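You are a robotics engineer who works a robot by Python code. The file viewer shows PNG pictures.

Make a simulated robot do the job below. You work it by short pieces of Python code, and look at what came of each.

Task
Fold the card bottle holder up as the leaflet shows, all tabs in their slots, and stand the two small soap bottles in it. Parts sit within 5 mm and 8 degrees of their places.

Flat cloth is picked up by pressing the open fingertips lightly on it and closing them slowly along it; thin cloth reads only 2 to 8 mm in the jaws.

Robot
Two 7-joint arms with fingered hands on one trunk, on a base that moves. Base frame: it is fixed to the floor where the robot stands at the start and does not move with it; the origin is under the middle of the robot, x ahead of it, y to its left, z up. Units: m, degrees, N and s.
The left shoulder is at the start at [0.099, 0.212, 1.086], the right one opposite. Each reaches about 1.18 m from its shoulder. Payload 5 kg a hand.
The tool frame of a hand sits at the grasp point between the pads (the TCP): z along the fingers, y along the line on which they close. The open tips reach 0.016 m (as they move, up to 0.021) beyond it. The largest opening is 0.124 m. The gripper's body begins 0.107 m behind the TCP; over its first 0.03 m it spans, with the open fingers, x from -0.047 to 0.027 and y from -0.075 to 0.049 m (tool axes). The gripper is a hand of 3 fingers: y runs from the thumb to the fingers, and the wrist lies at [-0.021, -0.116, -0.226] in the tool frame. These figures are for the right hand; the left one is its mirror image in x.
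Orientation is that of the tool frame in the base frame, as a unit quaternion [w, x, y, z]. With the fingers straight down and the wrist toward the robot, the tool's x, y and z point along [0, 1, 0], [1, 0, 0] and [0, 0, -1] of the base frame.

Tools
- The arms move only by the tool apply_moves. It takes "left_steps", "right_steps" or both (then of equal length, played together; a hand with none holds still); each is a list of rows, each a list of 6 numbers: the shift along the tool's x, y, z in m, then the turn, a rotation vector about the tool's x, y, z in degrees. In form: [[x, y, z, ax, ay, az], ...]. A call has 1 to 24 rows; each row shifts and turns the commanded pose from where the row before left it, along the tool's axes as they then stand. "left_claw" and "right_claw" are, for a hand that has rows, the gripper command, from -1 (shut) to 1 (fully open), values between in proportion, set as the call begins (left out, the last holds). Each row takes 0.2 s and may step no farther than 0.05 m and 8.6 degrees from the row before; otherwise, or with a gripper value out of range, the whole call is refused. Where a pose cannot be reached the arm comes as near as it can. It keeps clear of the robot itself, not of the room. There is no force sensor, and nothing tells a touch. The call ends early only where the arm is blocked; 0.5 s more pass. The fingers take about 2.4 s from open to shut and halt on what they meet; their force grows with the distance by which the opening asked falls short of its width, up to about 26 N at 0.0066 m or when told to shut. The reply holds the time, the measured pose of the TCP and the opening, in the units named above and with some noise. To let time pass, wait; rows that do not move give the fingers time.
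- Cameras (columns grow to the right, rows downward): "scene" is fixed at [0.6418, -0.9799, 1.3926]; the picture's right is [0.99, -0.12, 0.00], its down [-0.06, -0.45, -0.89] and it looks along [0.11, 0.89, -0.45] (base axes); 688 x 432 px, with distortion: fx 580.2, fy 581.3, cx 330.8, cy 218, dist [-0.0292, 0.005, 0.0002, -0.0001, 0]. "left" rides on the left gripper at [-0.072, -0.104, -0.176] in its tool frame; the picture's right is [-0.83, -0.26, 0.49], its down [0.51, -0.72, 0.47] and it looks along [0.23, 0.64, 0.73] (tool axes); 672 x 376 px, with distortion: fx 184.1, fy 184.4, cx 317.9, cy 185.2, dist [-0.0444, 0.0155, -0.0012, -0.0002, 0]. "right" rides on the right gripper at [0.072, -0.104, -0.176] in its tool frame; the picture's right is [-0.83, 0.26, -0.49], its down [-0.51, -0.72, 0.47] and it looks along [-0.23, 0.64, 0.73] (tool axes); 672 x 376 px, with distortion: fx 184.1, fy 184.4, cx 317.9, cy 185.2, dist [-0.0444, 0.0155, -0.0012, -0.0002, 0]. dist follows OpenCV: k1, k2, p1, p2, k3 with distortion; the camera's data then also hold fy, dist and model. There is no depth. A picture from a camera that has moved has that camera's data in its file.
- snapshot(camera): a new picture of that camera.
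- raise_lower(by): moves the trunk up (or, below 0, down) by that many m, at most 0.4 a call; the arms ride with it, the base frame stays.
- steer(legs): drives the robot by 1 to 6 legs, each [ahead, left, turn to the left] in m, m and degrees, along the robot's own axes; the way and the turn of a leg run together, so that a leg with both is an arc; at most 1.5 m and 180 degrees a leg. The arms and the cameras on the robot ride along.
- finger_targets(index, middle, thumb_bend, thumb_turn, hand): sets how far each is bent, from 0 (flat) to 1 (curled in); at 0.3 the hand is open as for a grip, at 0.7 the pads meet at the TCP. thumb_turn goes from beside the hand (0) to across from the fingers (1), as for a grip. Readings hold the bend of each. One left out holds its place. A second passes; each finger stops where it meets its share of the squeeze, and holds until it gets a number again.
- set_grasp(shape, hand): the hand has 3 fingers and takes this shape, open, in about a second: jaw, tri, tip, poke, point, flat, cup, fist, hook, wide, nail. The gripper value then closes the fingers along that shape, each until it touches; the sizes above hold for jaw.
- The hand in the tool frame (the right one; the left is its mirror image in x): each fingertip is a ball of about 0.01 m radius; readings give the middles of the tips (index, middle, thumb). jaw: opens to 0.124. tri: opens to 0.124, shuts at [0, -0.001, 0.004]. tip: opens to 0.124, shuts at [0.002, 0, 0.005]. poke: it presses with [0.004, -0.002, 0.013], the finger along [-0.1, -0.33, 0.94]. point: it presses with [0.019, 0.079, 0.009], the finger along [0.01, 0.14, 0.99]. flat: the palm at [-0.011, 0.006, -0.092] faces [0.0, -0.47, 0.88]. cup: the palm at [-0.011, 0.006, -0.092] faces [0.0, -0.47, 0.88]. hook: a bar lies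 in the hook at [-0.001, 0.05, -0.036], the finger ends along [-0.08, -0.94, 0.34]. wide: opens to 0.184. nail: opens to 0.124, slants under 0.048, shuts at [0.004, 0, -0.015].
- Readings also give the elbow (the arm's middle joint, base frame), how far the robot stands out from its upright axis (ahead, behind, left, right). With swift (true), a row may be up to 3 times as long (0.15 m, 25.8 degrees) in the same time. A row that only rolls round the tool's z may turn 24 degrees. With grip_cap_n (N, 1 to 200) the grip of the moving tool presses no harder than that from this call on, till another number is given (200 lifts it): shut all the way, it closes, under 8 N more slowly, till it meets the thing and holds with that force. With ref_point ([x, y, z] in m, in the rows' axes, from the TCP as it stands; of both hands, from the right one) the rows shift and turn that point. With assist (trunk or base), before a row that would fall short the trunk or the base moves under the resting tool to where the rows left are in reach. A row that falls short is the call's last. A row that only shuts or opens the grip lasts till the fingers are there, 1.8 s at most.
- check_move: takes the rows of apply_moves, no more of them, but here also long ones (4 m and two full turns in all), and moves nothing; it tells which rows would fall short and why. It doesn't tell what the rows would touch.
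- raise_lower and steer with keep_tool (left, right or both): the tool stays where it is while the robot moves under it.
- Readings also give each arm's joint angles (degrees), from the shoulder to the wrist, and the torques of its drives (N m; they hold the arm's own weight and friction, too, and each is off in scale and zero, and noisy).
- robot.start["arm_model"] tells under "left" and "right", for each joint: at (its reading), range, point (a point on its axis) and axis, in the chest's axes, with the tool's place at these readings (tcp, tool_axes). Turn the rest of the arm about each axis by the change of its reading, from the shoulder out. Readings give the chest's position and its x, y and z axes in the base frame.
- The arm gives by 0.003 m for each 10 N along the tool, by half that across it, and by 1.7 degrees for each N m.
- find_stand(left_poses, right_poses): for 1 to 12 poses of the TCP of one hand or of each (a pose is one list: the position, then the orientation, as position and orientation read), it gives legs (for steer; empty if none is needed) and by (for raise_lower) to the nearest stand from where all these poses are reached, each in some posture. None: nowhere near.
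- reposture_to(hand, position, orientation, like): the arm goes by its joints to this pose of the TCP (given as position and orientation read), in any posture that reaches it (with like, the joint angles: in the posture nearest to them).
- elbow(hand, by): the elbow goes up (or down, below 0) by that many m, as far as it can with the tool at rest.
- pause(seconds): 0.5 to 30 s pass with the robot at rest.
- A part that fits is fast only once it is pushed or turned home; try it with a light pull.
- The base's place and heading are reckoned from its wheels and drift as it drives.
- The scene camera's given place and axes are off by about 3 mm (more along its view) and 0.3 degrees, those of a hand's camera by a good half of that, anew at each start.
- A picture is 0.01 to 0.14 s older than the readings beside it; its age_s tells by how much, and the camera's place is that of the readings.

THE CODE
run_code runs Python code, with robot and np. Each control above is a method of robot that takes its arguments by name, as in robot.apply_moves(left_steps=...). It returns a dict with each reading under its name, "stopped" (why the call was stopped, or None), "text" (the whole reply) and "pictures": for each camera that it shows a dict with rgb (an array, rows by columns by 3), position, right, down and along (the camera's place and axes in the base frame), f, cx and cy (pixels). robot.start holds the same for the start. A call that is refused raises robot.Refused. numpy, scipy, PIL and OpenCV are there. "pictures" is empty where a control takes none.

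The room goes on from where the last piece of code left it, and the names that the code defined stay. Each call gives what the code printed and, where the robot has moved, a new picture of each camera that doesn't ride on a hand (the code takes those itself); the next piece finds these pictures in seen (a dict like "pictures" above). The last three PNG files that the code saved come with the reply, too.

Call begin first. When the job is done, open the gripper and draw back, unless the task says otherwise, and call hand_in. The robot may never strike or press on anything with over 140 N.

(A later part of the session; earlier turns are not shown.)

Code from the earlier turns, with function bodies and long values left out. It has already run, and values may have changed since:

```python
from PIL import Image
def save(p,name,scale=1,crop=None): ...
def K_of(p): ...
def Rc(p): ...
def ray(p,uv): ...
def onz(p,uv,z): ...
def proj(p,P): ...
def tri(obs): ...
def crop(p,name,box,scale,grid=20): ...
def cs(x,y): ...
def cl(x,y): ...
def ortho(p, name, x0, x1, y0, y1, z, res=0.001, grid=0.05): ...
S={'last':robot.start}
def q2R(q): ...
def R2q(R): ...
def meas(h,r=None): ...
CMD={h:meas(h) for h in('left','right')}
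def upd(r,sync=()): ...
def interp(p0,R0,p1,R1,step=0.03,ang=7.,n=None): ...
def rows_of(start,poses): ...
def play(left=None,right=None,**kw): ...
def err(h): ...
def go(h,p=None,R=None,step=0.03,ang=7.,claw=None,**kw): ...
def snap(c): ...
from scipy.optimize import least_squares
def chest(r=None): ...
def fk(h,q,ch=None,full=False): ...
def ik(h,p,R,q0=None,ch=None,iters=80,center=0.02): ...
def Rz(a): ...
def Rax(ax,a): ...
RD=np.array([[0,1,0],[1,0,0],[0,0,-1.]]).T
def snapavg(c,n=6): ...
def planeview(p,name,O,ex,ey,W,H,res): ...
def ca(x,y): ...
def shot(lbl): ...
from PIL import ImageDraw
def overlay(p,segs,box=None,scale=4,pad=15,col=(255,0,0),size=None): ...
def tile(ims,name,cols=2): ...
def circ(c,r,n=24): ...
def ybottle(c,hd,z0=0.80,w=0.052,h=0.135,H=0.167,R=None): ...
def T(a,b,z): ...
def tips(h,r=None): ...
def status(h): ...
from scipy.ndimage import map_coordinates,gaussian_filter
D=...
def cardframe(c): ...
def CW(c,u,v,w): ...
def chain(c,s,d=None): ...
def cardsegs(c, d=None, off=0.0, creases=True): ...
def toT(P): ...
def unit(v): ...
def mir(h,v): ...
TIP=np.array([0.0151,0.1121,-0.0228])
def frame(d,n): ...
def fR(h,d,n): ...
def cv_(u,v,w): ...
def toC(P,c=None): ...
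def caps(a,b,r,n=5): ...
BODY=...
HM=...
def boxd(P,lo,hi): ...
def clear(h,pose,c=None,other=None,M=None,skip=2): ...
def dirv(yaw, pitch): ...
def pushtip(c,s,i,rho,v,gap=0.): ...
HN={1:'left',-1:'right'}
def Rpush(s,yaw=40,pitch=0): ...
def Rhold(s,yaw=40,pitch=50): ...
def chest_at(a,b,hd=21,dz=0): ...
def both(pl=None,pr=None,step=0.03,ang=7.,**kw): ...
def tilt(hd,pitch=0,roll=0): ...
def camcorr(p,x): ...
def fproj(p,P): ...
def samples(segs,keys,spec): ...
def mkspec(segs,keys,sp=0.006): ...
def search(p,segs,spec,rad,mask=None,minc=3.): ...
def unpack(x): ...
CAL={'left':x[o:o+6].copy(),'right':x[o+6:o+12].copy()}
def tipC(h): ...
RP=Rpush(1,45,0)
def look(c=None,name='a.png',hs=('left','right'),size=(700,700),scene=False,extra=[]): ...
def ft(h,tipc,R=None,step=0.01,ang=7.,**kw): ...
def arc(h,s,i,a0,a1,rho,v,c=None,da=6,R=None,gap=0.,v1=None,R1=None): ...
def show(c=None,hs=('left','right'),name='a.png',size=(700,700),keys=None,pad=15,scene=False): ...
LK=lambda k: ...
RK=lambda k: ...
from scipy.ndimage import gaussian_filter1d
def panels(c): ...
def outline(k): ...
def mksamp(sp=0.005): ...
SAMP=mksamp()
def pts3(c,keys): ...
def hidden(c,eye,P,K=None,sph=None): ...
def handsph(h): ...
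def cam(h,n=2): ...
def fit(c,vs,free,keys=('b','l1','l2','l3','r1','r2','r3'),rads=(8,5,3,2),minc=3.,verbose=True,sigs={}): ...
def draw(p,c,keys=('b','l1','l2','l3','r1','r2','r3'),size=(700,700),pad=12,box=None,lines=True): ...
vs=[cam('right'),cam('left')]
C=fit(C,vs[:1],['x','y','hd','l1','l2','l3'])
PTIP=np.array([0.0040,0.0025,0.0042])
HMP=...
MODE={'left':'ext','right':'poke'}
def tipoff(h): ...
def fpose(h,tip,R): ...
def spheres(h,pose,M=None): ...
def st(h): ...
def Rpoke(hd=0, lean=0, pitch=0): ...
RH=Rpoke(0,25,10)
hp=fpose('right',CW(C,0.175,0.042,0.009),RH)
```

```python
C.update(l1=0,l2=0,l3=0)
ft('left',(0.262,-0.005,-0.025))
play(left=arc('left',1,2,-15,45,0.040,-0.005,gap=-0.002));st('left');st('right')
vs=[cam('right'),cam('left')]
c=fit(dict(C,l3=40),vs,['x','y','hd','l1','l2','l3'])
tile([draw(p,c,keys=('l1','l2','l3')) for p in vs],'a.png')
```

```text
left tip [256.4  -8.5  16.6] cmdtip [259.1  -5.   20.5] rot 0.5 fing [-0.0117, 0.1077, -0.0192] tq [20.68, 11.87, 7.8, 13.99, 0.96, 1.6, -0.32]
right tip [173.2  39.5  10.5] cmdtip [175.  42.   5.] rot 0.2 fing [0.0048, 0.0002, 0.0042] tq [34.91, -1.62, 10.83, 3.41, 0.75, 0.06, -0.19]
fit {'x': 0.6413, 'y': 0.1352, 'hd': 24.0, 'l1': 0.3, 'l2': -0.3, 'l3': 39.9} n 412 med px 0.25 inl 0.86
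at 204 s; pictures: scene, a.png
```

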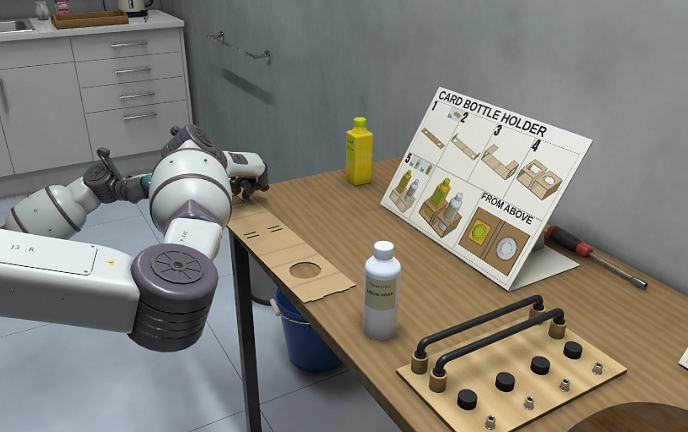

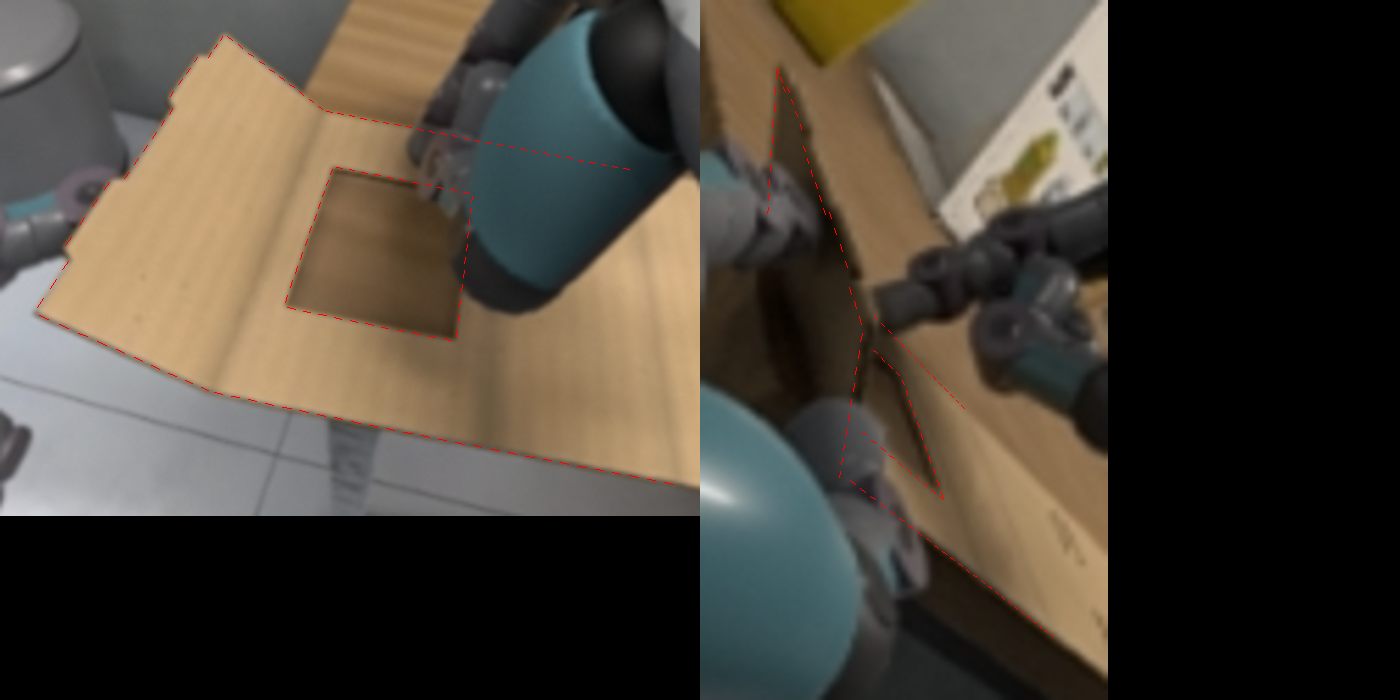

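```python
C=dict(c,l1=0,l2=0)
ft('left',toC(pushtip(dict(C,l3=-15),1,2,0.04,0.03)));
vs=[cam('right')];c=fit(dict(C,l3=20),vs,['x','y','hd','l3'],rads=(14,8,4,2));ims=[draw(vs[0],c,keys=('l1','l2','l3'))]
C=c
play(left=arc('left',1,2,-15,90,0.040,0.042,gap=-0.002));st('left');st('right')
vs=[cam('right'),cam('left')]
c=fit(dict(C,l3=85),vs,['x','y','hd','l1','l2','l3'])
tile(ims+[draw(p,c,keys=('l1','l2','l3')) for p in vs],'a.png')
```

```text
fit {'x': 0.6411, 'y': 0.1351, 'hd': 23.7, 'l3': 19.5} n 111 med px 0.15 inl 0.98
left tip [245.3  53.1  43. ] cmdtip [234.  42.  40.] rot 0.1 fing [-0.0177, 0.1225, -0.0348] tq [23.66, 11.37, 7.49, 13.56, 0.87, 1.44, -0.21]
right tip [175.5  34.8  11.1] cmdtip [176.   40.1   5. ] rot 0.2 fing [0.0047, -0.0005, 0.0043] tq [37.26, -0.62, 12.63, 2.81, -0.3, 0.18, 0.1]
fit {'x': 0.6517, 'y': 0.137, 'hd': 27.5, 'l1': 1.2, 'l2': -1.9, 'l3': 78.5} n 344 med px 0.50 inl 0.72
at 210 s; pictures: scene, a.png
```

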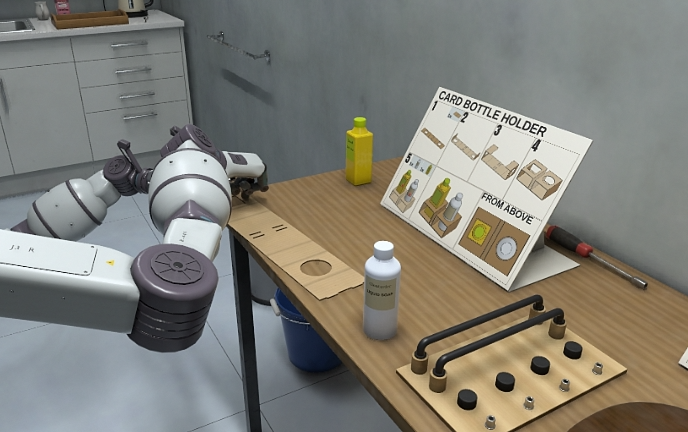

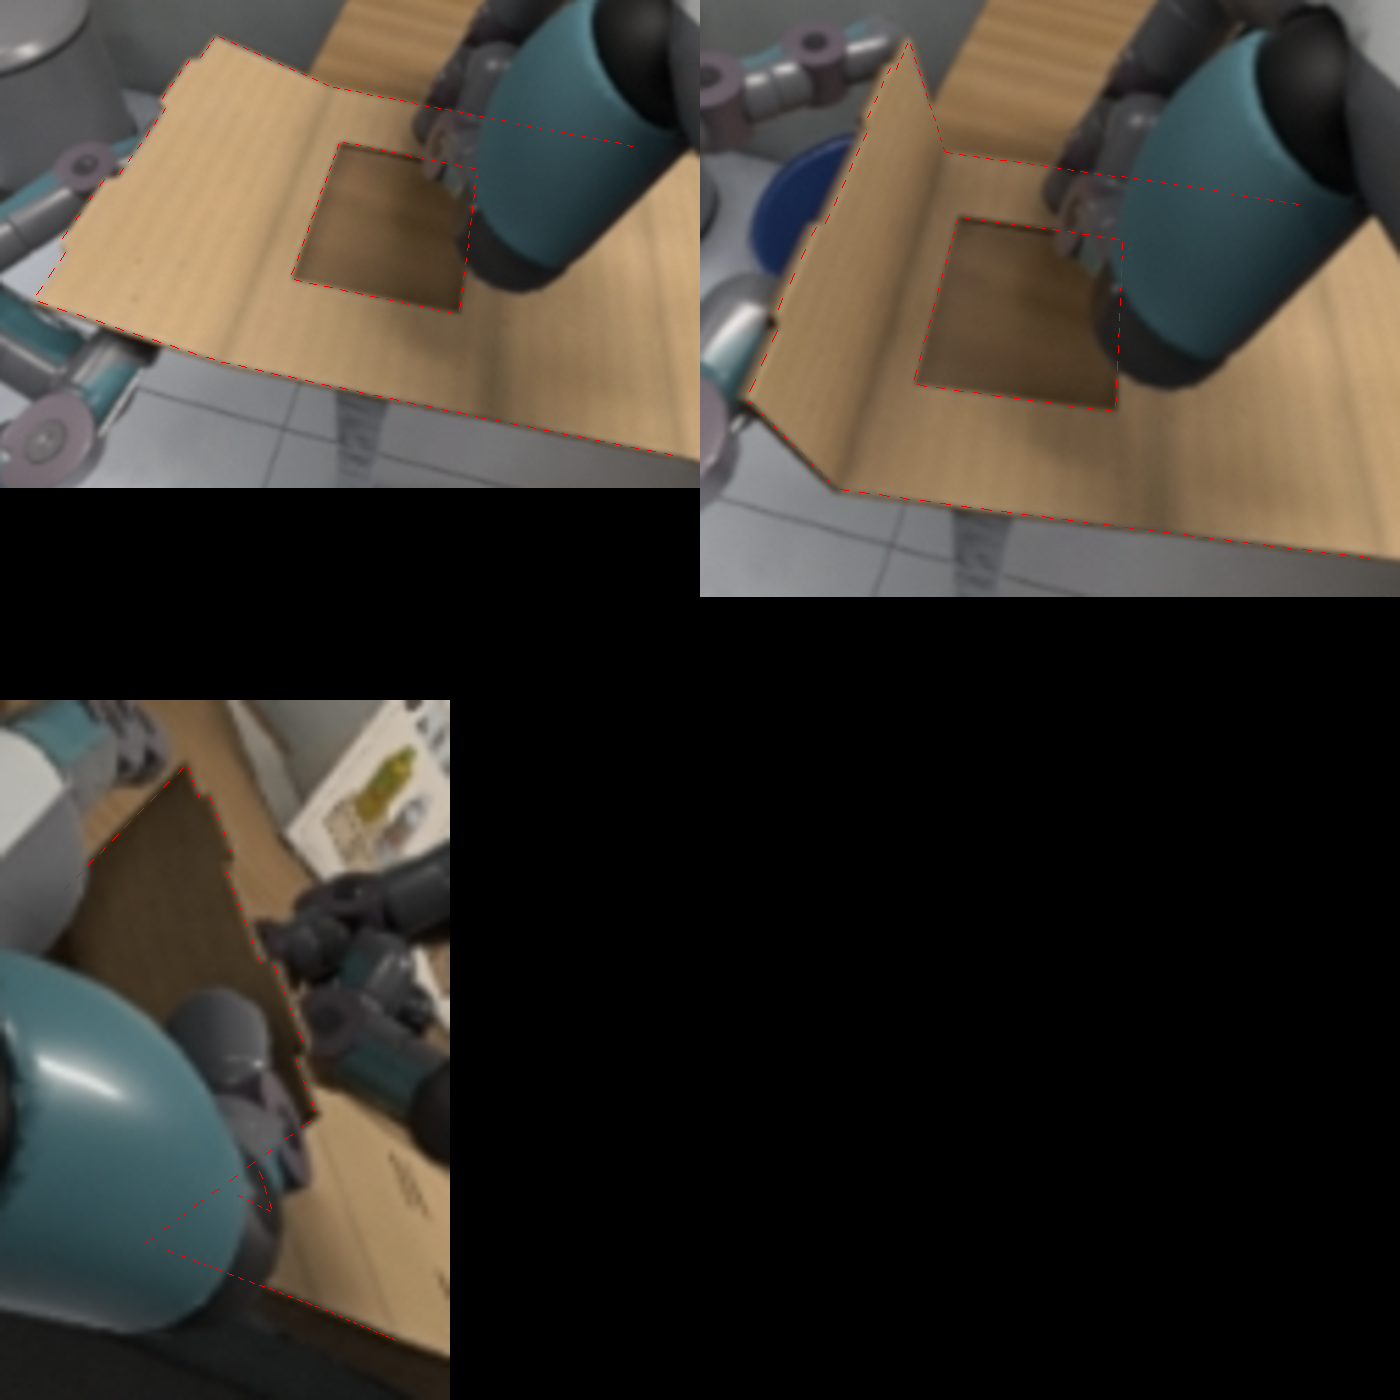

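```python
C=dict(c,l1=0,l2=0)
go('left',CMD['left'][0]+cv_(0.05,-0.02,0),step=0.015)
go('left',CMD['left'][0]+cv_(0.05,-0.04,0.0),step=0.03)
go('right',CMD['right'][0]+cv_(-0.02,0,0.05),step=0.015)
vs=[cam('right'),cam('left')];c=fit(dict(C,l3=55),vs,['x','y','hd','l1','l2','l3'],rads=(14,8,4,2))
tile([draw(p,c,keys=('l1','l2','l3')) for p in vs],'a.png');C=c
upd(robot.set_grasp(shape='point',hand='left'))
go('right',CMD['right'][0]+cv_(-0.02,0,0.03),step=0.015)
upd(robot.set_grasp(shape='jaw',hand='right'));r=go('right',claw=0.07);r=upd(robot.pause(seconds=1))
print(r['left_fingertips'],r['right_fingertips'],toT([C['x'],C['y'],0]))
```

```text
fit {'x': 0.6495, 'y': 0.1363, 'hd': 28.2, 'l1': 0.2, 'l2': -0.8, 'l3': 45.6} n 470 med px 0.25 inl 0.88
[[-0.0193, 0.0765, 0.0002], [0.0139, -0.0088, -0.0696], [-0.023, 0.0369, -0.0319]] [[0.0092, 0.0422, 0.0048], [-0.0166, 0.0427, 0.006], [-0.0006, -0.044, 0.0042]] [ 0.056  -0.2348  0.    ]
at 220 s; pictures: scene, a.png
```

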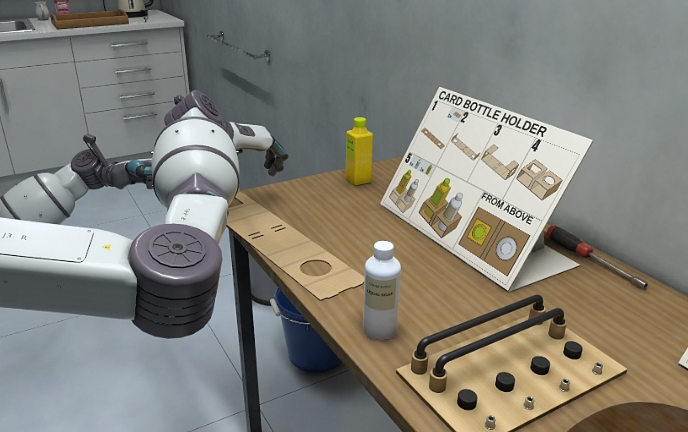

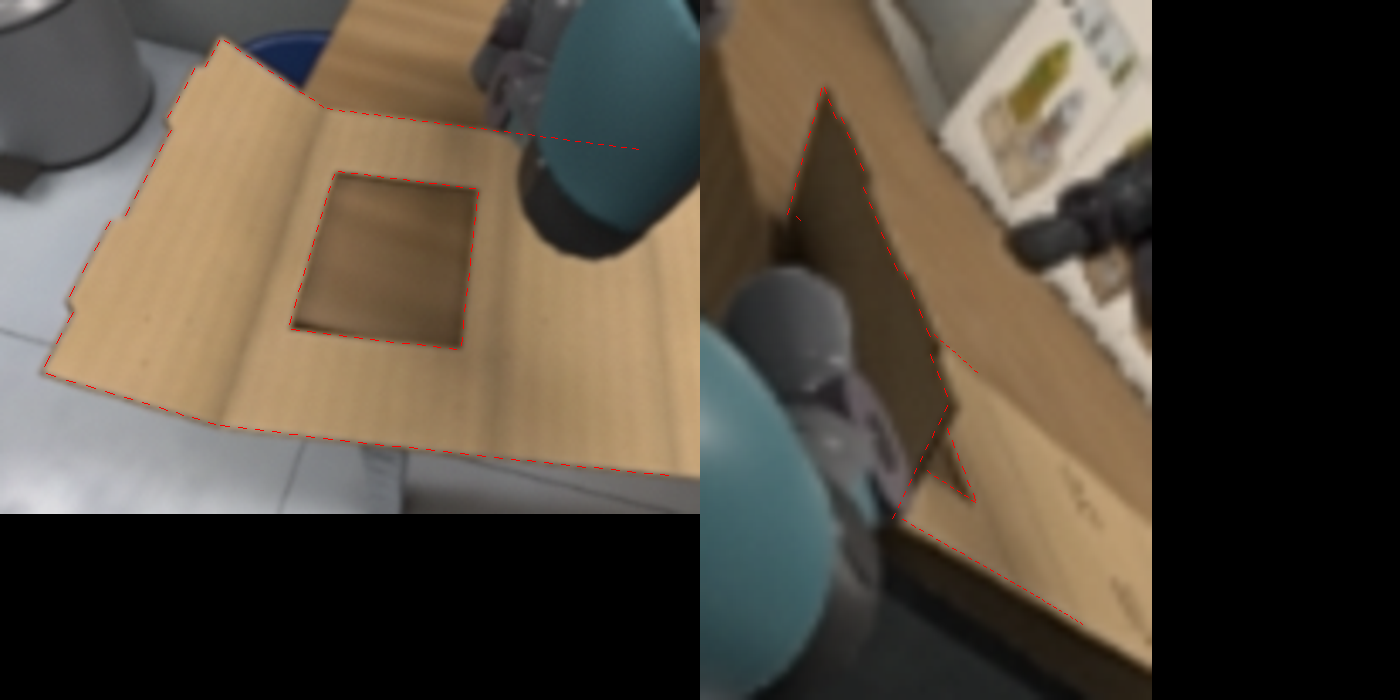

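```python
QTIP=np.array([0.0193,0.0764,0.0001])
HMQ=np.array(caps(QTIP,(0.016,0.066,-0.048),0.0108,6)+caps((0.016,0.066,-0.048),(0.010,0.047,-0.092),0.012)+caps((-0.015,0.047,-0.092),(-0.015,0.035,-0.027),0.012)+caps((-0.015,0.035,-0.027),(-0.014,0,-0.035),0.012,3)
   +caps((0,-0.04,-0.11),(0.005,-0.035,-0.06),0.018,4)+caps((0.005,-0.035,-0.06),(0.012,-0.005,-0.035),0.014,3)+caps((0.012,-0.005,-0.035),(0.023,0.037,-0.032),0.012,4)+BODY)
def jawmodel(g): # g: half distance between tip centres
    return np.array([[0.009,g,0.005,.0105],[0,-g,0.004,.0105],[-0.016,g,0.006,.0105]]+caps((0.009,g+0.003,-0.005),(0.01,0.04+g*0.55,-0.04),0.0115,4)+caps((0.01,0.04+g*0.55,-0.04),(0.010,0.047,-0.092),0.012)
      +caps((-0.016,g+0.003,-0.005),(-0.016,0.045+g*0.55,-0.03),0.0115,4)+caps((-0.016,0.045+g*0.55,-0.03),(-0.015,0.047,-0.092),0.012)+caps((0,-g-0.002,-0.005),(0,-0.032-g*0.3,-0.06),0.0125)+caps((0,-0.032-g*0.3,-0.06),(0,-0.04,-0.11),0.018,4)+BODY)
OFFS={'ext':TIP,'poke':PTIP,'point':QTIP,'jaw':np.array([0.0045,0,0.0045])};MODS={'ext':HM,'poke':HMP,'point':HMQ,'jaw':jawmodel(0.043)}
def tipoff(h): return mir(h,OFFS[MODE[h]])
def spheres(h,pose,M=None):
    M=MODS[MODE[h]] if M is None else M
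    return mir(h,M[:,:3])@pose[1].T+pose[0],M[:,3]
def st(h):
    r=S['last'];p,R=meas(h)
    print(h,'ref',(toC(p+R@tipoff(h))*1000).round(1),'cmd',(toC(CMD[h][0]+CMD[h][1]@tipoff(h))*1000).round(1),'rot',err(h)[1],'tips',(toC(tips(h))*1000).round(1).tolist()[:1 if MODE[h]!='jaw' else 3],'tq',r[h+'_joint torques'])
MODE.update(left='point',right='jaw')
def Rpush(s,yaw=60,pitch=0,roll=0):
    h=HN[s];d=dirv(-s*yaw,pitch);return Rax(d,s*roll)@frame(d,cv_(-s,0,0))@frame(mir(h,[0.05,0.55,0.83]),[0,-0.83,0.55]).T
RH=Rpoke(0,25,0);hp=fpose('right',CW(C,0.160,0.0,0.0105),RH)
print((toC(spheres('right',hp)[0][:3])*1000).round(1))
RH=Rpoke(0,25,2.3);hp=fpose('right',CW(C,0.160,0.0,0.0105),RH)
print((toC(spheres('right',hp)[0][:3])*1000).round(1))
for a,pi in((45,0),(90,10),(120,30),(145,45)):
    c=dict(C,l3=a);pp=fpose('left',pushtip(c,1,2,0.038,0),Rpush(1,60,pi));print(a,clear('left',pp,c,hp),clear('right',hp,c,skip=7),ik('left',*pp))
```

```text
[[164.3  43.   11.9]
 [155.7 -43.    9.1]
 [142.1  43.    0.5]]
[[163.6  43.   13.5]
 [156.4 -43.    7.5]
 [141.3  43.    2. ]]
45 {'table': 30.9, 'tiptable': 15.8, 'white': 622.4, 'card': 13.6, 'hand': 83.6} {'table': 3.4, 'tiptable': -5.7, 'white': 380.5, 'card': 0.5} (array([ 38.8036,  24.733 ,  12.0036, 105.5182,  96.9658, -57.6694,  27.9848]), np.float64(1.3345536985414542e-06), np.float64(0.000602003500867646))
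90 {'table': 29.7, 'tiptable': 29.2, 'white': 599.6, 'card': 19.1, 'hand': 66.5} {'table': 3.4, 'tiptable': -5.7, 'white': 380.5, 'card': 0.5} (array([ 41.2708,  34.1203,   5.6538, 113.2297,  86.889 , -56.7809,  62.5552]), np.float64(1.5981711022405565e-06), np.float64(0.00017834189016379304))
120 {'table': 35.7, 'tiptable': 30.9, 'white': 579.0, 'card': 18.2, 'hand': 50.8} {'table': 3.4, 'tiptable': -5.7, 'white': 380.5, 'card': 0.5} (array([ 55.0796,  42.2232,  -5.477 , 117.8172,  74.3467, -72.2612, 109.092 ]), np.float64(8.639145713761307e-06), np.float64(0.002096949869919322))
145 {'table': 33.0, 'tiptable': 24.1, 'white': 563.0, 'card': 16.8, 'hand': 37.8} {'table': 3.4, 'tiptable': -5.7, 'white': 380.5, 'card': 0.5} (array([ 68.3237,  40.3058, -15.0746, 116.0753,  68.7223, -88.9174, 127.8247]), np.float64(1.8633483359973933e-05), np.float64(0.002021282623075729))
at 220 s; pictures: none, as the robot has not moved
```

```python
RH=Rpoke(0,-2.5,-0.3);hp=fpose('right',CW(C,0.1555,0.0,0.0105),RH)
print((toC(spheres('right',hp)[0][:3])*1000).round(1))
for a,pi in((45,0),(90,10),(120,25),(145,35)):
    c=dict(C,l3=a);pp=fpose('left',pushtip(c,1,2,0.038,0),Rpush(1,60,pi));print(a,clear('left',pp,c,hp),clear('right',hp,c,skip=7))
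ft('right',(0.1555,0.0,0.04),RH,step=0.02);st('right')
for w in(0.014,0.010,0.006):
    ft('right',(0.1555,0.0,w));st('right')
ft('left',toC(pushtip(dict(C,l3=30),1,2,0.042,0.0,0.01)),Rpush(1,60,0),step=0.02);st('left')
play(left=arc('left',1,2,30,120,0.040,0.0,gap=0,R1=Rpush(1,60,25)));st('left');st('right')
vs=[cam('right'),cam('left')]
c=fit(dict(C,l3=118),vs,['x','y','hd','l1','l2','l3'])
tile([draw(p,c,keys=('l1','l2','l3')) for p in vs],'a.png')
```

```text
[[160.   43.    9.6]
 [151.  -43.   11.4]
 [134.9  43.    9.7]]
45 {'table': 30.9, 'tiptable': 15.8, 'white': 622.4, 'card': 13.6, 'hand': 86.8} {'table': 11.9, 'tiptable': 1.9, 'white': 468.7, 'card': 7.8}
90 {'table': 29.7, 'tiptable': 29.2, 'white': 599.6, 'card': 19.1, 'hand': 68.3} {'table': 11.9, 'tiptable': 1.9, 'white': 468.7, 'card': 7.8}
120 {'table': 34.5, 'tiptable': 30.9, 'white': 579.0, 'card': 17.9, 'hand': 37.4} {'table': 11.9, 'tiptable': 1.9, 'white': 468.7, 'card': 7.8}
145 {'table': 30.2, 'tiptable': 24.1, 'white': 563.0, 'card': 15.2, 'hand': 18.9} {'table': 11.9, 'tiptable': 1.9, 'white': 468.7, 'card': 7.8}
right ref [154.6  -1.8  38.8] cmd [155.5  -0.   40. ] rot 0.4 tips [[159.5, 40.3, 37.9], [133.7, 40.9, 37.8], [149.4, -45.8, 39.8]] tq [45.84, 0.97, 18.28, 2.39, -1.2, 0.88, 0.4]
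right ref [154.6  -1.9  12.4] cmd [155.5  -0.   14. ] rot 0.4 tips [[159.4, 40.3, 11.5], [133.6, 40.9, 11.4], [149.3, -45.9, 13.4]] tq [46.47, -2.06, 18.03, 1.8, -1.36, 0.7, 0.28]
right ref [155.1  -2.2  12.1] cmd [155.5  -0.   10. ] rot 0.3 tips [[158.6, 39.3, 11.8], [134.1, 40.5, 11.4], [149.9, -46.2, 12.8]] tq [40.57, -2.18, 14.43, 1.61, -0.2, 0.38, 0.1]
right ref [155.9  -2.   11.8] cmd [155.5  -0.    6. ] rot 0.4 tips [[159.3, 39.6, 11.7], [134.8, 40.7, 11.2], [150.8, -46.0, 12.3]] tq [37.04, -2.65, 12.52, 1.89, 0.18, 0.32, 0.02]
left ref [272.   -0.7  -0.2] cmd [270.9  -0.   -0. ] rot 0.4 tips [[271.9, -0.6, -0.2]] tq [19.79, 13.84, 8.58, 13.11, 0.72, 1.23, 0.04]
left ref [215.    0.2  39.6] cmd [214.7  -0.   40.6] rot 0.6 tips [[215.1, 1.5, 38.8]] tq [24.21, 13.44, 9.86, 10.92, 0.64, 1.87, -0.28]
right ref [156.4  -2.1  12. ] cmd [155.5  -0.    6. ] rot 0.8 tips [[159.5, 41.4, 11.7], [135.3, 40.7, 11.7], [152.1, -46.1, 13.3]] tq [37.0, -2.75, 13.09, 1.84, 0.12, 0.71, 0.2]
fit {'x': 0.6509, 'y': 0.1352, 'hd': 28.7, 'l1': 0.0, 'l2': -0.1, 'l3': 116.9} n 265 med px 0.14 inl 0.92
at 228 s; pictures: scene, a.png
```

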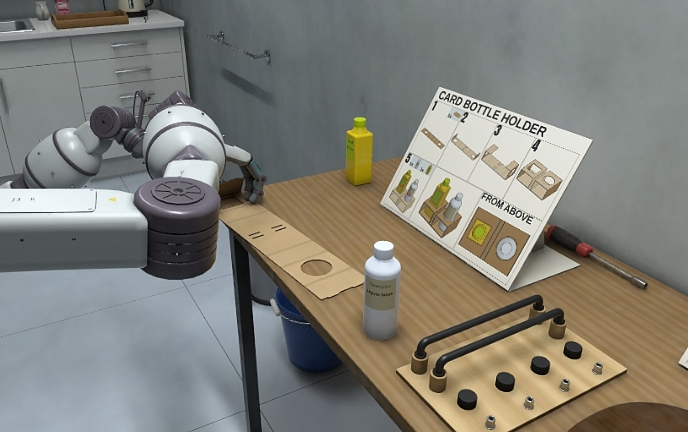

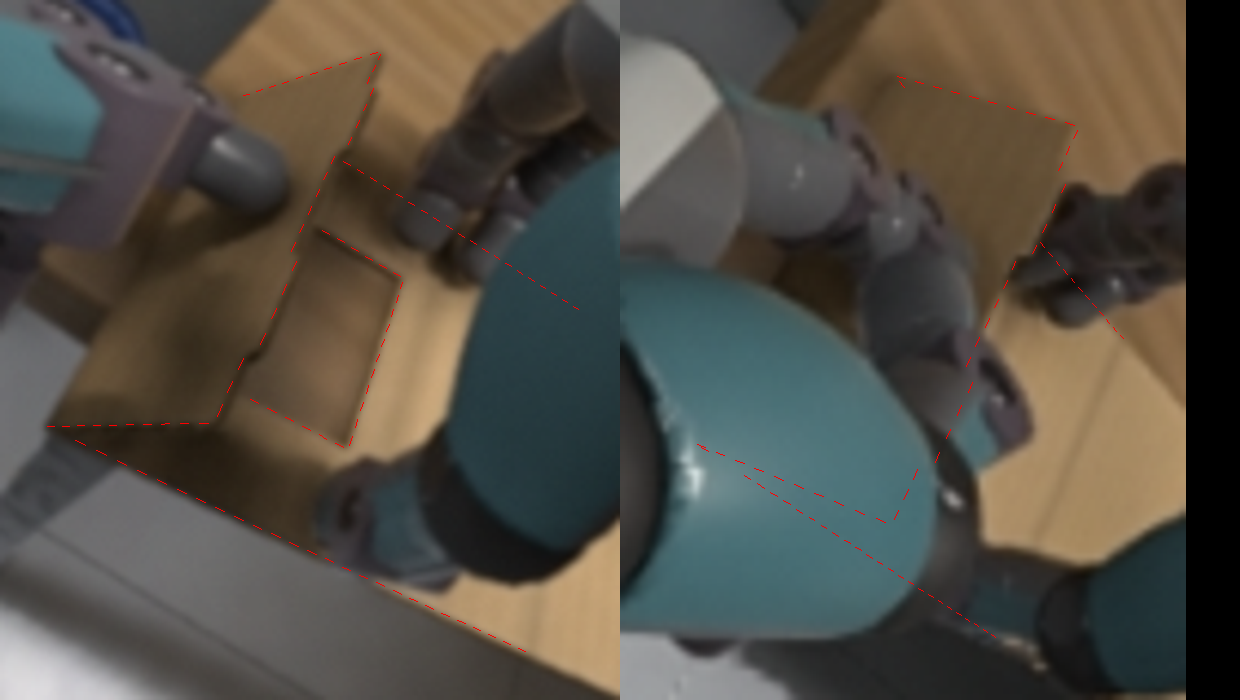

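```python
C=dict(c,l1=0,l2=0)
play(left=arc('left',1,2,120,55,0.040,0.0,gap=0.002,R1=Rpush(1,60,5),da=8))
vs=[cam('right')];c=fit(dict(C,l3=78),vs,['x','y','hd','l3'],rads=(14,8,4,2));ims=[draw(vs[0],c,keys=('l1','l2','l3'))]
upd(robot.pause(seconds=5))
vs=[cam('right')];c=fit(c,vs,['x','y','hd','l3']);ims+=[draw(vs[0],c,keys=('l1','l2','l3'))]
tile(ims,'a.png')
```

```text
fit {'x': 0.65, 'y': 0.1358, 'hd': 28.8, 'l3': 76.4} n 181 med px 0.13 inl 0.97
fit {'x': 0.6517, 'y': 0.1362, 'hd': 28.8, 'l3': 76.0} n 171 med px 0.23 inl 0.99
at 236 s; pictures: scene, a.png
```

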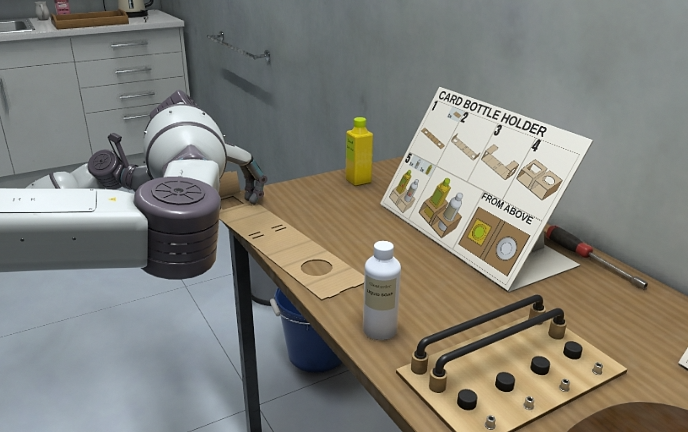

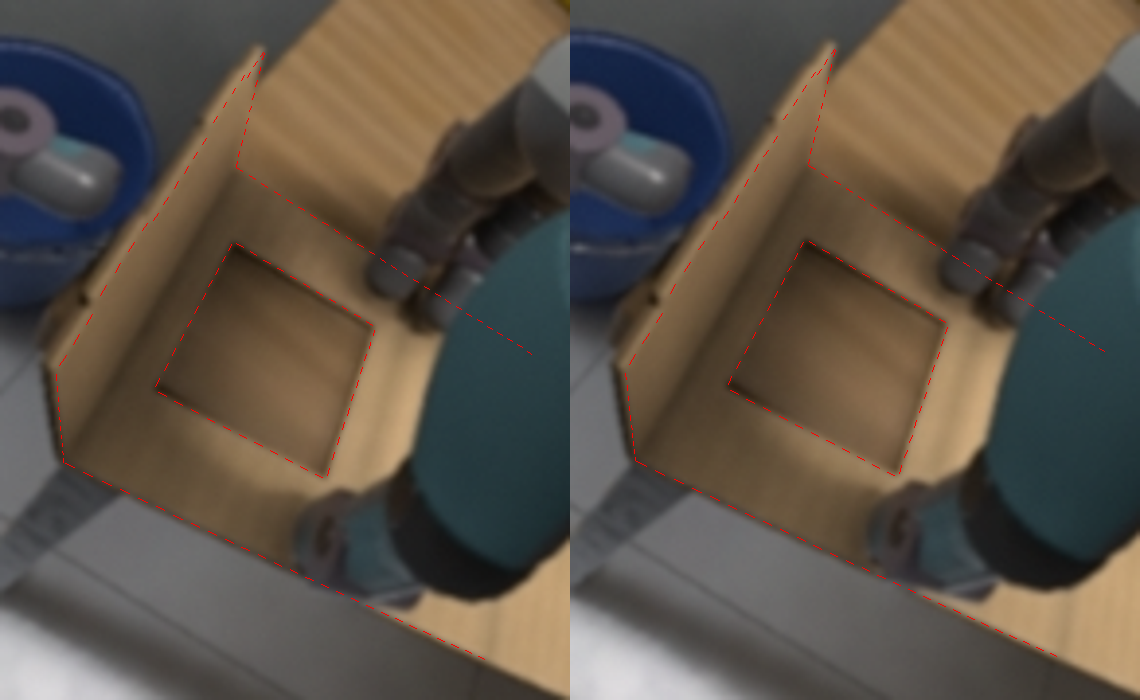

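```python
C=dict(c,l1=0,l2=0,x=0.651,y=0.1357)
play(left=arc('left',1,2,55,136,0.040,0.0,gap=0,R1=Rpush(1,60,30)));st('left');st('right')
vs=[cam('right'),cam('left')];c=fit(dict(C,l3=133),vs,['x','y','hd','l3']);ims=[draw(vs[0],c,keys=('l1','l2','l3'))]
play(left=arc('left',1,2,136,65,0.040,0.0,gap=0.002,R1=Rpush(1,60,5),da=8))
vs=[cam('right'),cam('left')];c=fit(dict(C,l3=88),vs,['x','y','hd','l3']);ims+=[draw(p,c,keys=('l1','l2','l3')) for p in vs]
tile(ims,'a.png')
```

```text
left ref [205.6   0.7  36.4] cmd [203.3   0.   37.1] rot 0.8 tips [[205.9, 1.2, 35.1]] tq [25.46, 11.57, 10.01, 9.27, 0.52, 1.79, -0.12]
right ref [157.8   0.4  11.1] cmd [156.7   0.4   6. ] rot 0.4 tips [[161.8, 44.1, 11.1], [136.2, 42.9, 10.5], [153.5, -43.6, 11.4]] tq [37.82, -2.89, 12.46, 2.78, 0.14, 0.32, 0.02]
fit {'x': 0.651, 'y': 0.1357, 'hd': 28.8, 'l3': 133.0} n 205 med px 0.23 inl 0.86
fit {'x': 0.6506, 'y': 0.1351, 'hd': 28.6, 'l3': 89.6} n 387 med px 0.35 inl 0.82
at 241 s; pictures: scene, a.png
```

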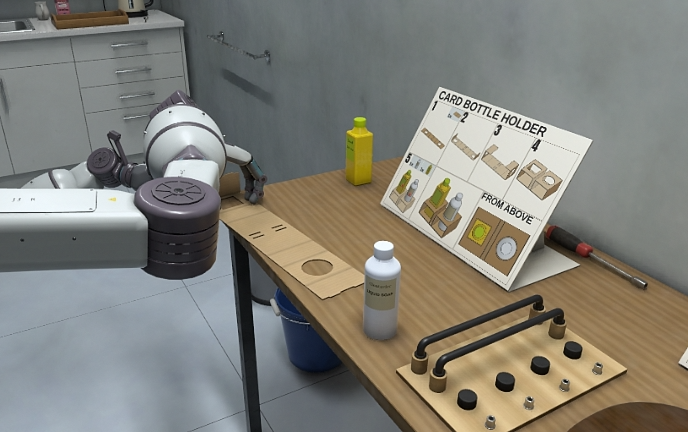

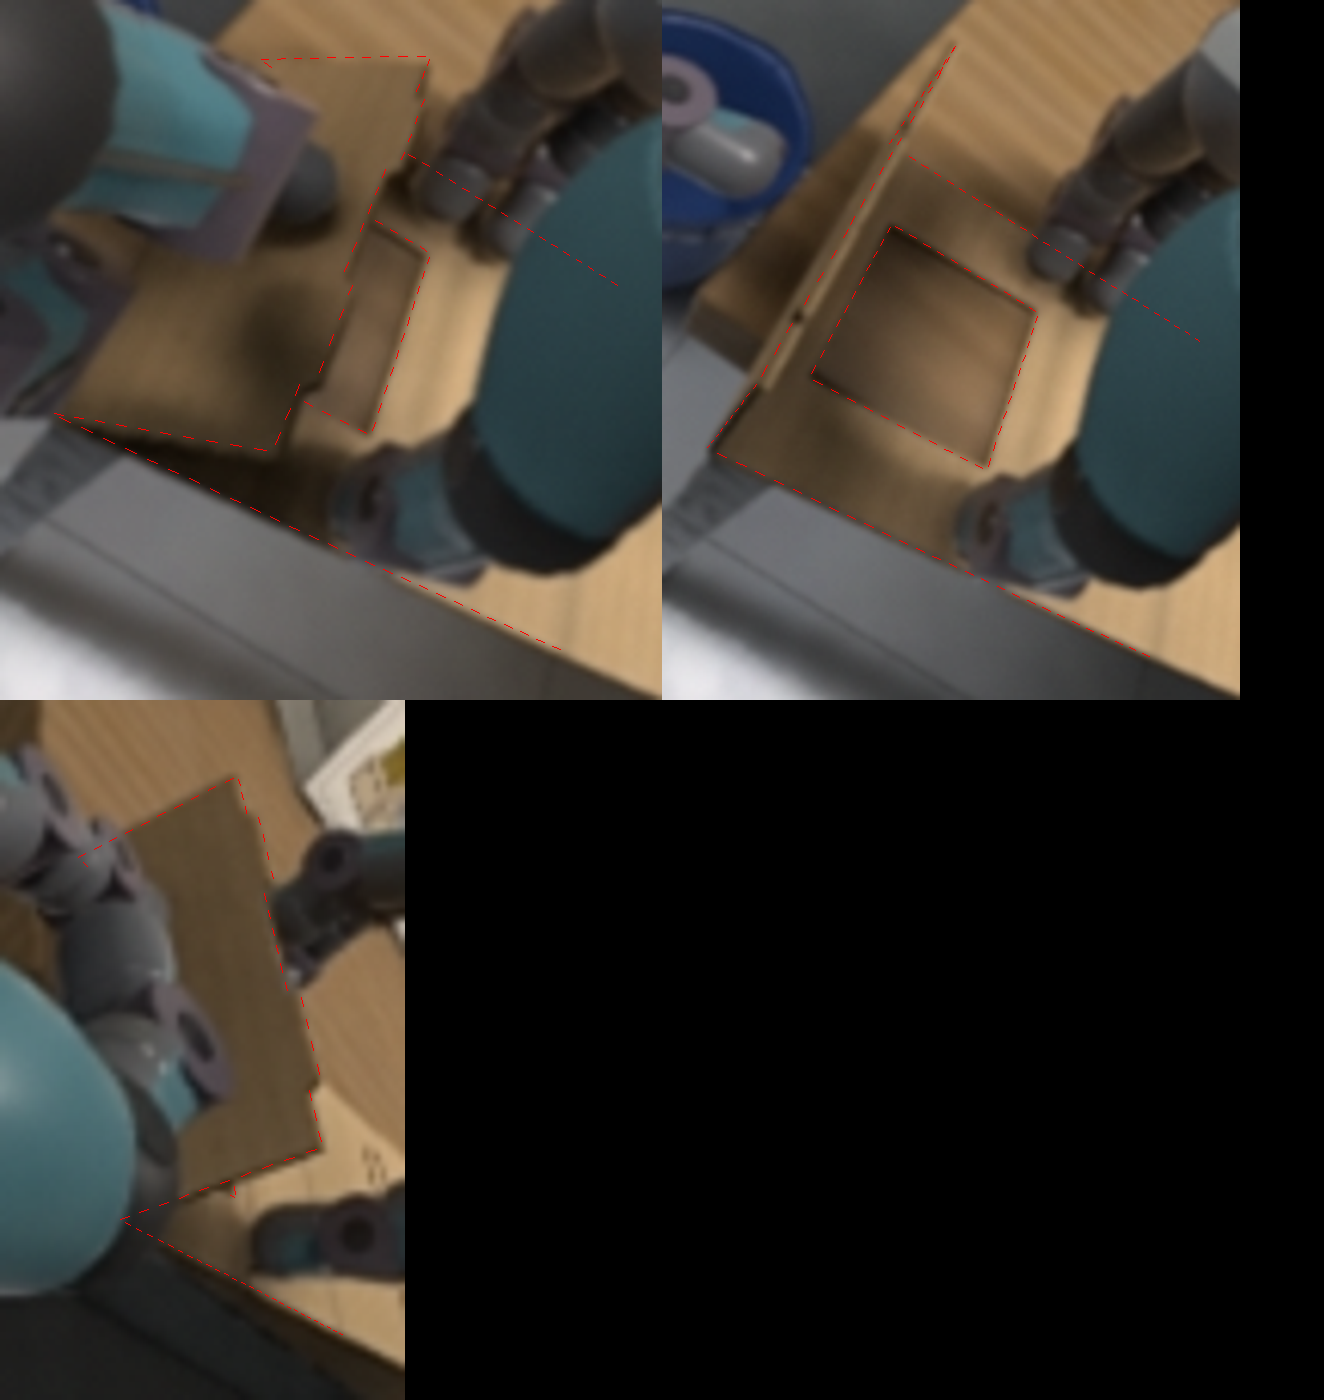

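```python
C=dict(c,l1=0,l2=0)
both((CMD['left'][0]+cv_(0.05,-0.03,0.04),CMD['left'][1]),(CMD['right'][0]+cv_(-0.005,0,0.04),CMD['right'][1]),step=0.015)
ft('right',(0.0,0.008,0.04),Rpoke(0,-2.5,-0.3),step=0.025,claw=-0.15)
vs=[cam('right')];C=fit(C,vs,['x','y','hd','l3']);ims=[draw(vs[0],C)]
ft('right',(0.0,0.008,0.016));ft('right',(0.0,0.008,0.008));st('right')
def drag(h,C1,step=0.006):
    global C
    p,R=CMD[h];O0,R0=cardframe(C);O1,R1=cardframe(C1);Q=R1@R0.T
    go(h,O1+Q@(p-O0),Q@R,step=step,ang=1.5);C=C1
p0=T(0.031,-0.232,0);drag('right',dict(C,x=p0[0],y=p0[1],hd=21.0));st('right')
go('right',CMD['right'][0]+cv_(0,0,0.05),step=0.015)
go('right',*fpose('right',CW(C,-0.15,0.03,0.11),Rpoke(10)))
vs=[cam('right')];C=fit(C,vs,['x','y','hd','l3']);ims+=[draw(vs[0],C)];print(toT([C['x'],C['y'],0]))
tile(ims,'a.png')
```

```text
fit {'x': 0.6525, 'y': 0.1336, 'hd': 29.1, 'l3': 89.3} n 290 med px 0.21 inl 0.97
right ref [ 0.   7.7 11.9] cmd [0. 8. 8.] rot 0.2 tips [[3.5, 42.9, 12.0], [-21.0, 43.1, 12.0], [-3.8, -29.8, 13.7]] tq [37.86, 1.0, 14.21, 1.39, -0.06, 0.18, 0.16]
right ref [ 1.2  8.  12.1] cmd [-0.  8.  8.] rot 0.8 tips [[4.8, 44.5, 12.4], [-19.6, 43.5, 12.4], [-3.1, -28.4, 13.5]] tq [37.38, -0.8, 13.48, 1.33, 0.25, 0.26, -0.02]
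fit {'x': 0.6208, 'y': 0.1232, 'hd': 20.6, 'l3': 83.4} n 192 med px 0.72 inl 0.53
[ 0.0245 -0.2367  0.    ]
at 253 s; pictures: scene, a.png
```

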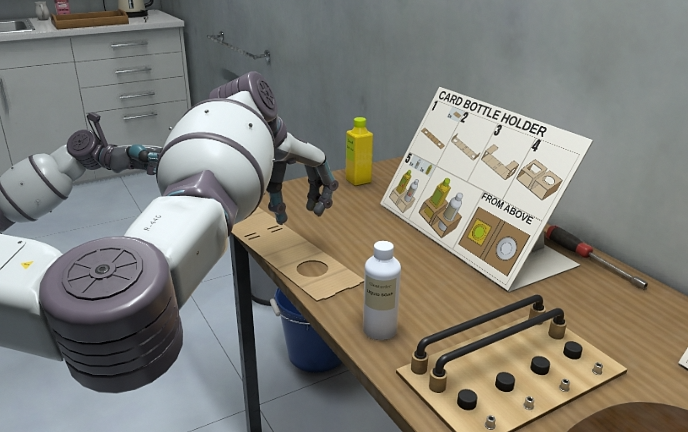

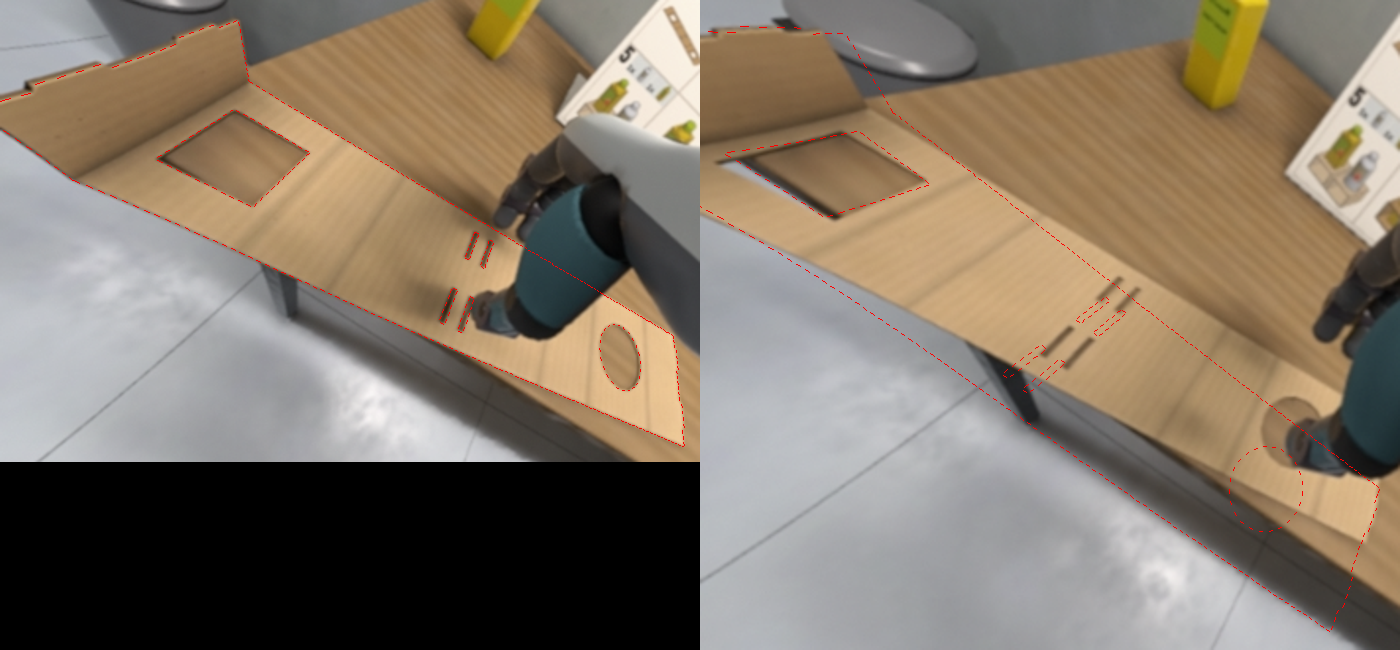

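```python
p0=T(0.047,-0.232,0);C=fit(dict(C,x=p0[0],y=p0[1],hd=29,l3=89.5),vs,['x','y','hd'],rads=(14,10,6,3,2));print(toT([C['x'],C['y'],0]))
draw(vs[0],C,size=(1200,900)).save('a.png')
```

```text
fit {'x': 0.6421, 'y': 0.1323, 'hd': 28.7} n 303 med px 0.07 inl 0.98
[ 0.0477 -0.2359  0.    ]
at 253 s; pictures: a.png
```

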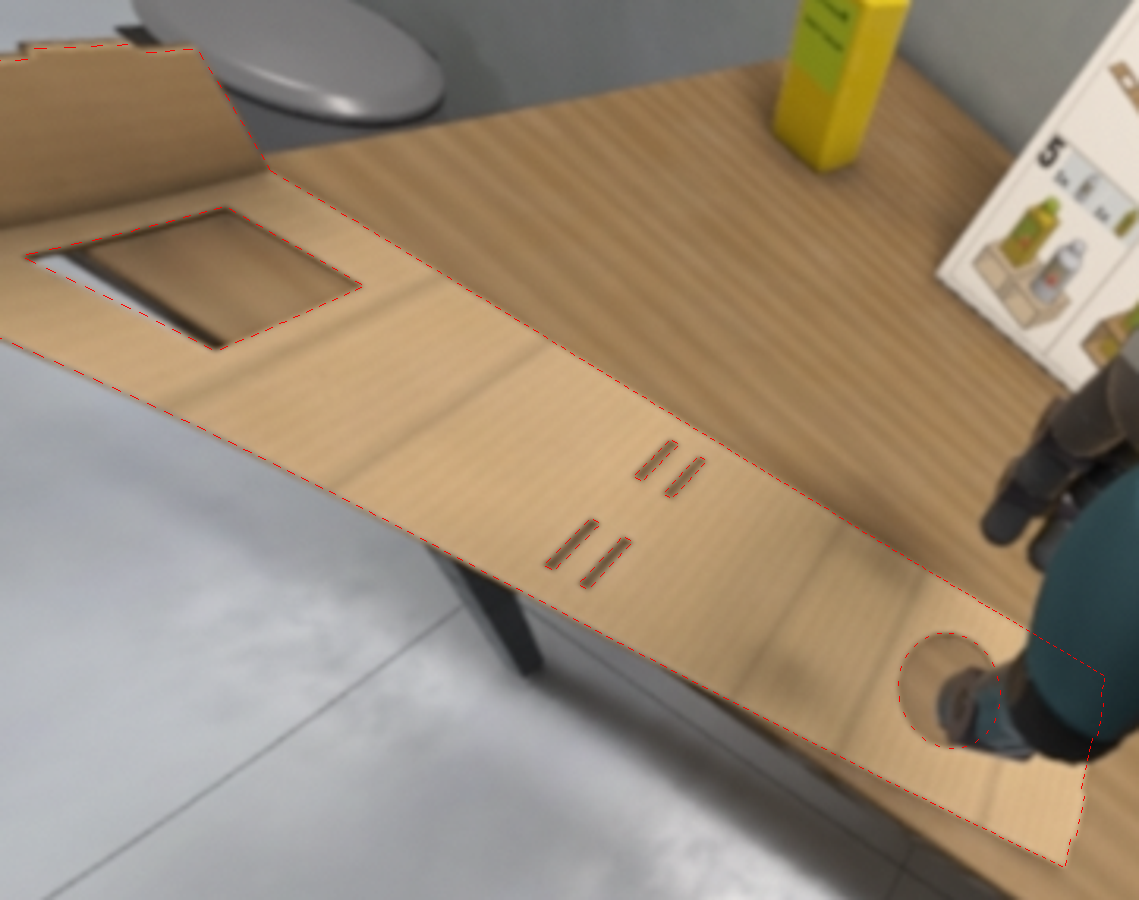

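```python
go('right',*fpose('right',CW(C,-0.25,0.0,0.15),Rpoke(5)))
go('left',CMD['left'][0]+cv_(0.0,-0.02,0.10),step=0.03)
upd(robot.set_grasp(shape='jaw',hand='left'));MODE['left']='jaw'
Rg=Rz(C['hd']-90)@RD@Rax([1,0,0],-1.0)
ft('left',(0.12,0.0,0.15),Rg,step=0.03,claw=0.85)
ft('left',(0.0,0.012,0.04),step=0.025)
ft('left',(0.0,0.012,0.016));ft('left',(0.0,0.012,0.007));st('left')
p0=T(0.040,-0.234,0);drag('left',dict(C,x=p0[0],y=p0[1],hd=24.5));st('left')
vs=[cam('right'),cam('left')];C=fit(C,vs,['x','y','hd'],rads=(14,10,6,3,2));print(toT([C['x'],C['y'],0]))
tile([draw(p,C) for p in vs],'a.png')
```

```text
left ref [-0.5 11.3  9.6] cmd [-0. 12.  7.] rot 0.4 tips [[-67.3, 6.9, 10.8], [-67.9, 31.8, 10.5], [67.8, 15.4, 9.6]] tq [41.87, 1.61, 10.03, 8.66, 0.27, 0.95, 0.22]
left ref [-1.7 12.2 10.7] cmd [ 0. 12.  7.] rot 0.5 tips [[-68.5, 8.2, 11.6], [-69.8, 33.0, 12.2], [66.2, 17.9, 10.7]] tq [39.75, 1.48, 9.85, 8.41, 0.43, 0.52, 0.23]
fit {'x': 0.6363, 'y': 0.132, 'hd': 26.0} n 298 med px 0.94 inl 0.46
[ 0.0421 -0.2341  0.    ]
at 265 s; pictures: scene, a.png
```

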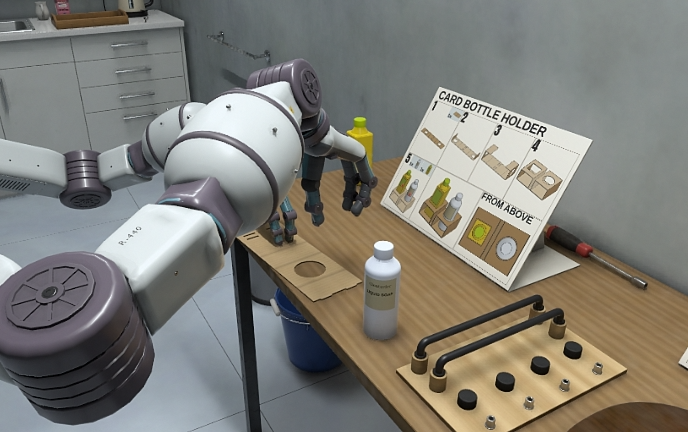

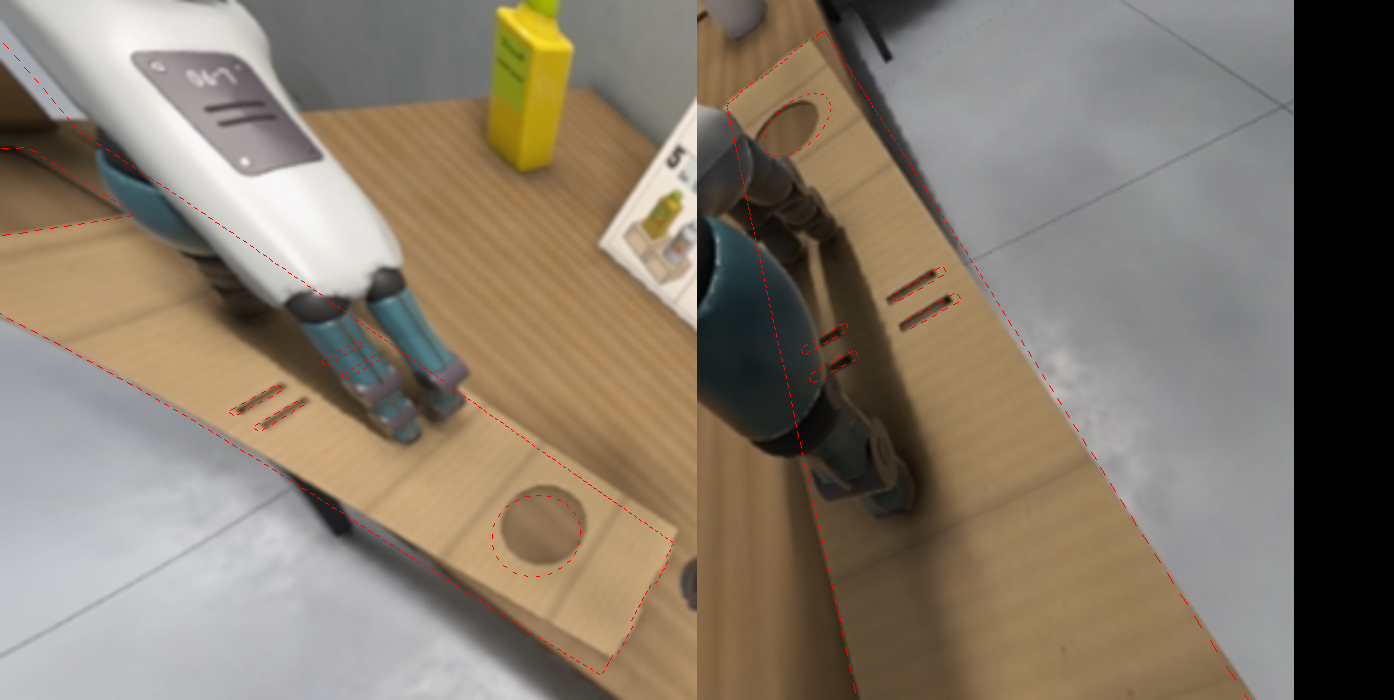

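```python
C=fit(dict(C,x=0.640,y=0.132,hd=27.8),vs,['x','y','hd'],rads=(6,3,2));print(toT([C['x'],C['y'],0]))
ft('left',(0.0,0.012,0.06),step=0.02)
ft('left',(0.12,-0.04,0.14),Rz(C['hd']-60)@Rax([0,1,0],-15)@RD,step=0.03)
ft('left',(0.30,-0.08,0.10),Rz(C['hd']-25)@Rax([0,1,0],-45)@RD,step=0.03)
ft('left',(0.31,-0.06,0.0),Rz(C['hd']-25)@Rax([0,1,0],-45)@RD,step=0.03)
vs=[cam('right'),cam('left',4)];c=fit(C,vs,['x','y','hd','l1','l2','l3'],rads=(6,3,2));print(toT([c['x'],c['y'],0]))
draw(vs[1],C,keys=('l1','l2','l3'),size=(1200,900),pad=25,lines=False).save('a.png')
```

```text
fit {'x': 0.6393, 'y': 0.1334, 'hd': 28.0} n 362 med px 0.19 inl 0.96
[ 0.0454 -0.2338  0.    ]
fit {'x': 0.6382, 'y': 0.1333, 'hd': 28.1, 'l1': 0.5, 'l2': -0.4, 'l3': 90.5} n 619 med px 0.26 inl 0.83
[ 0.0443 -0.2336  0.    ]
at 271 s; pictures: scene, a.png
```

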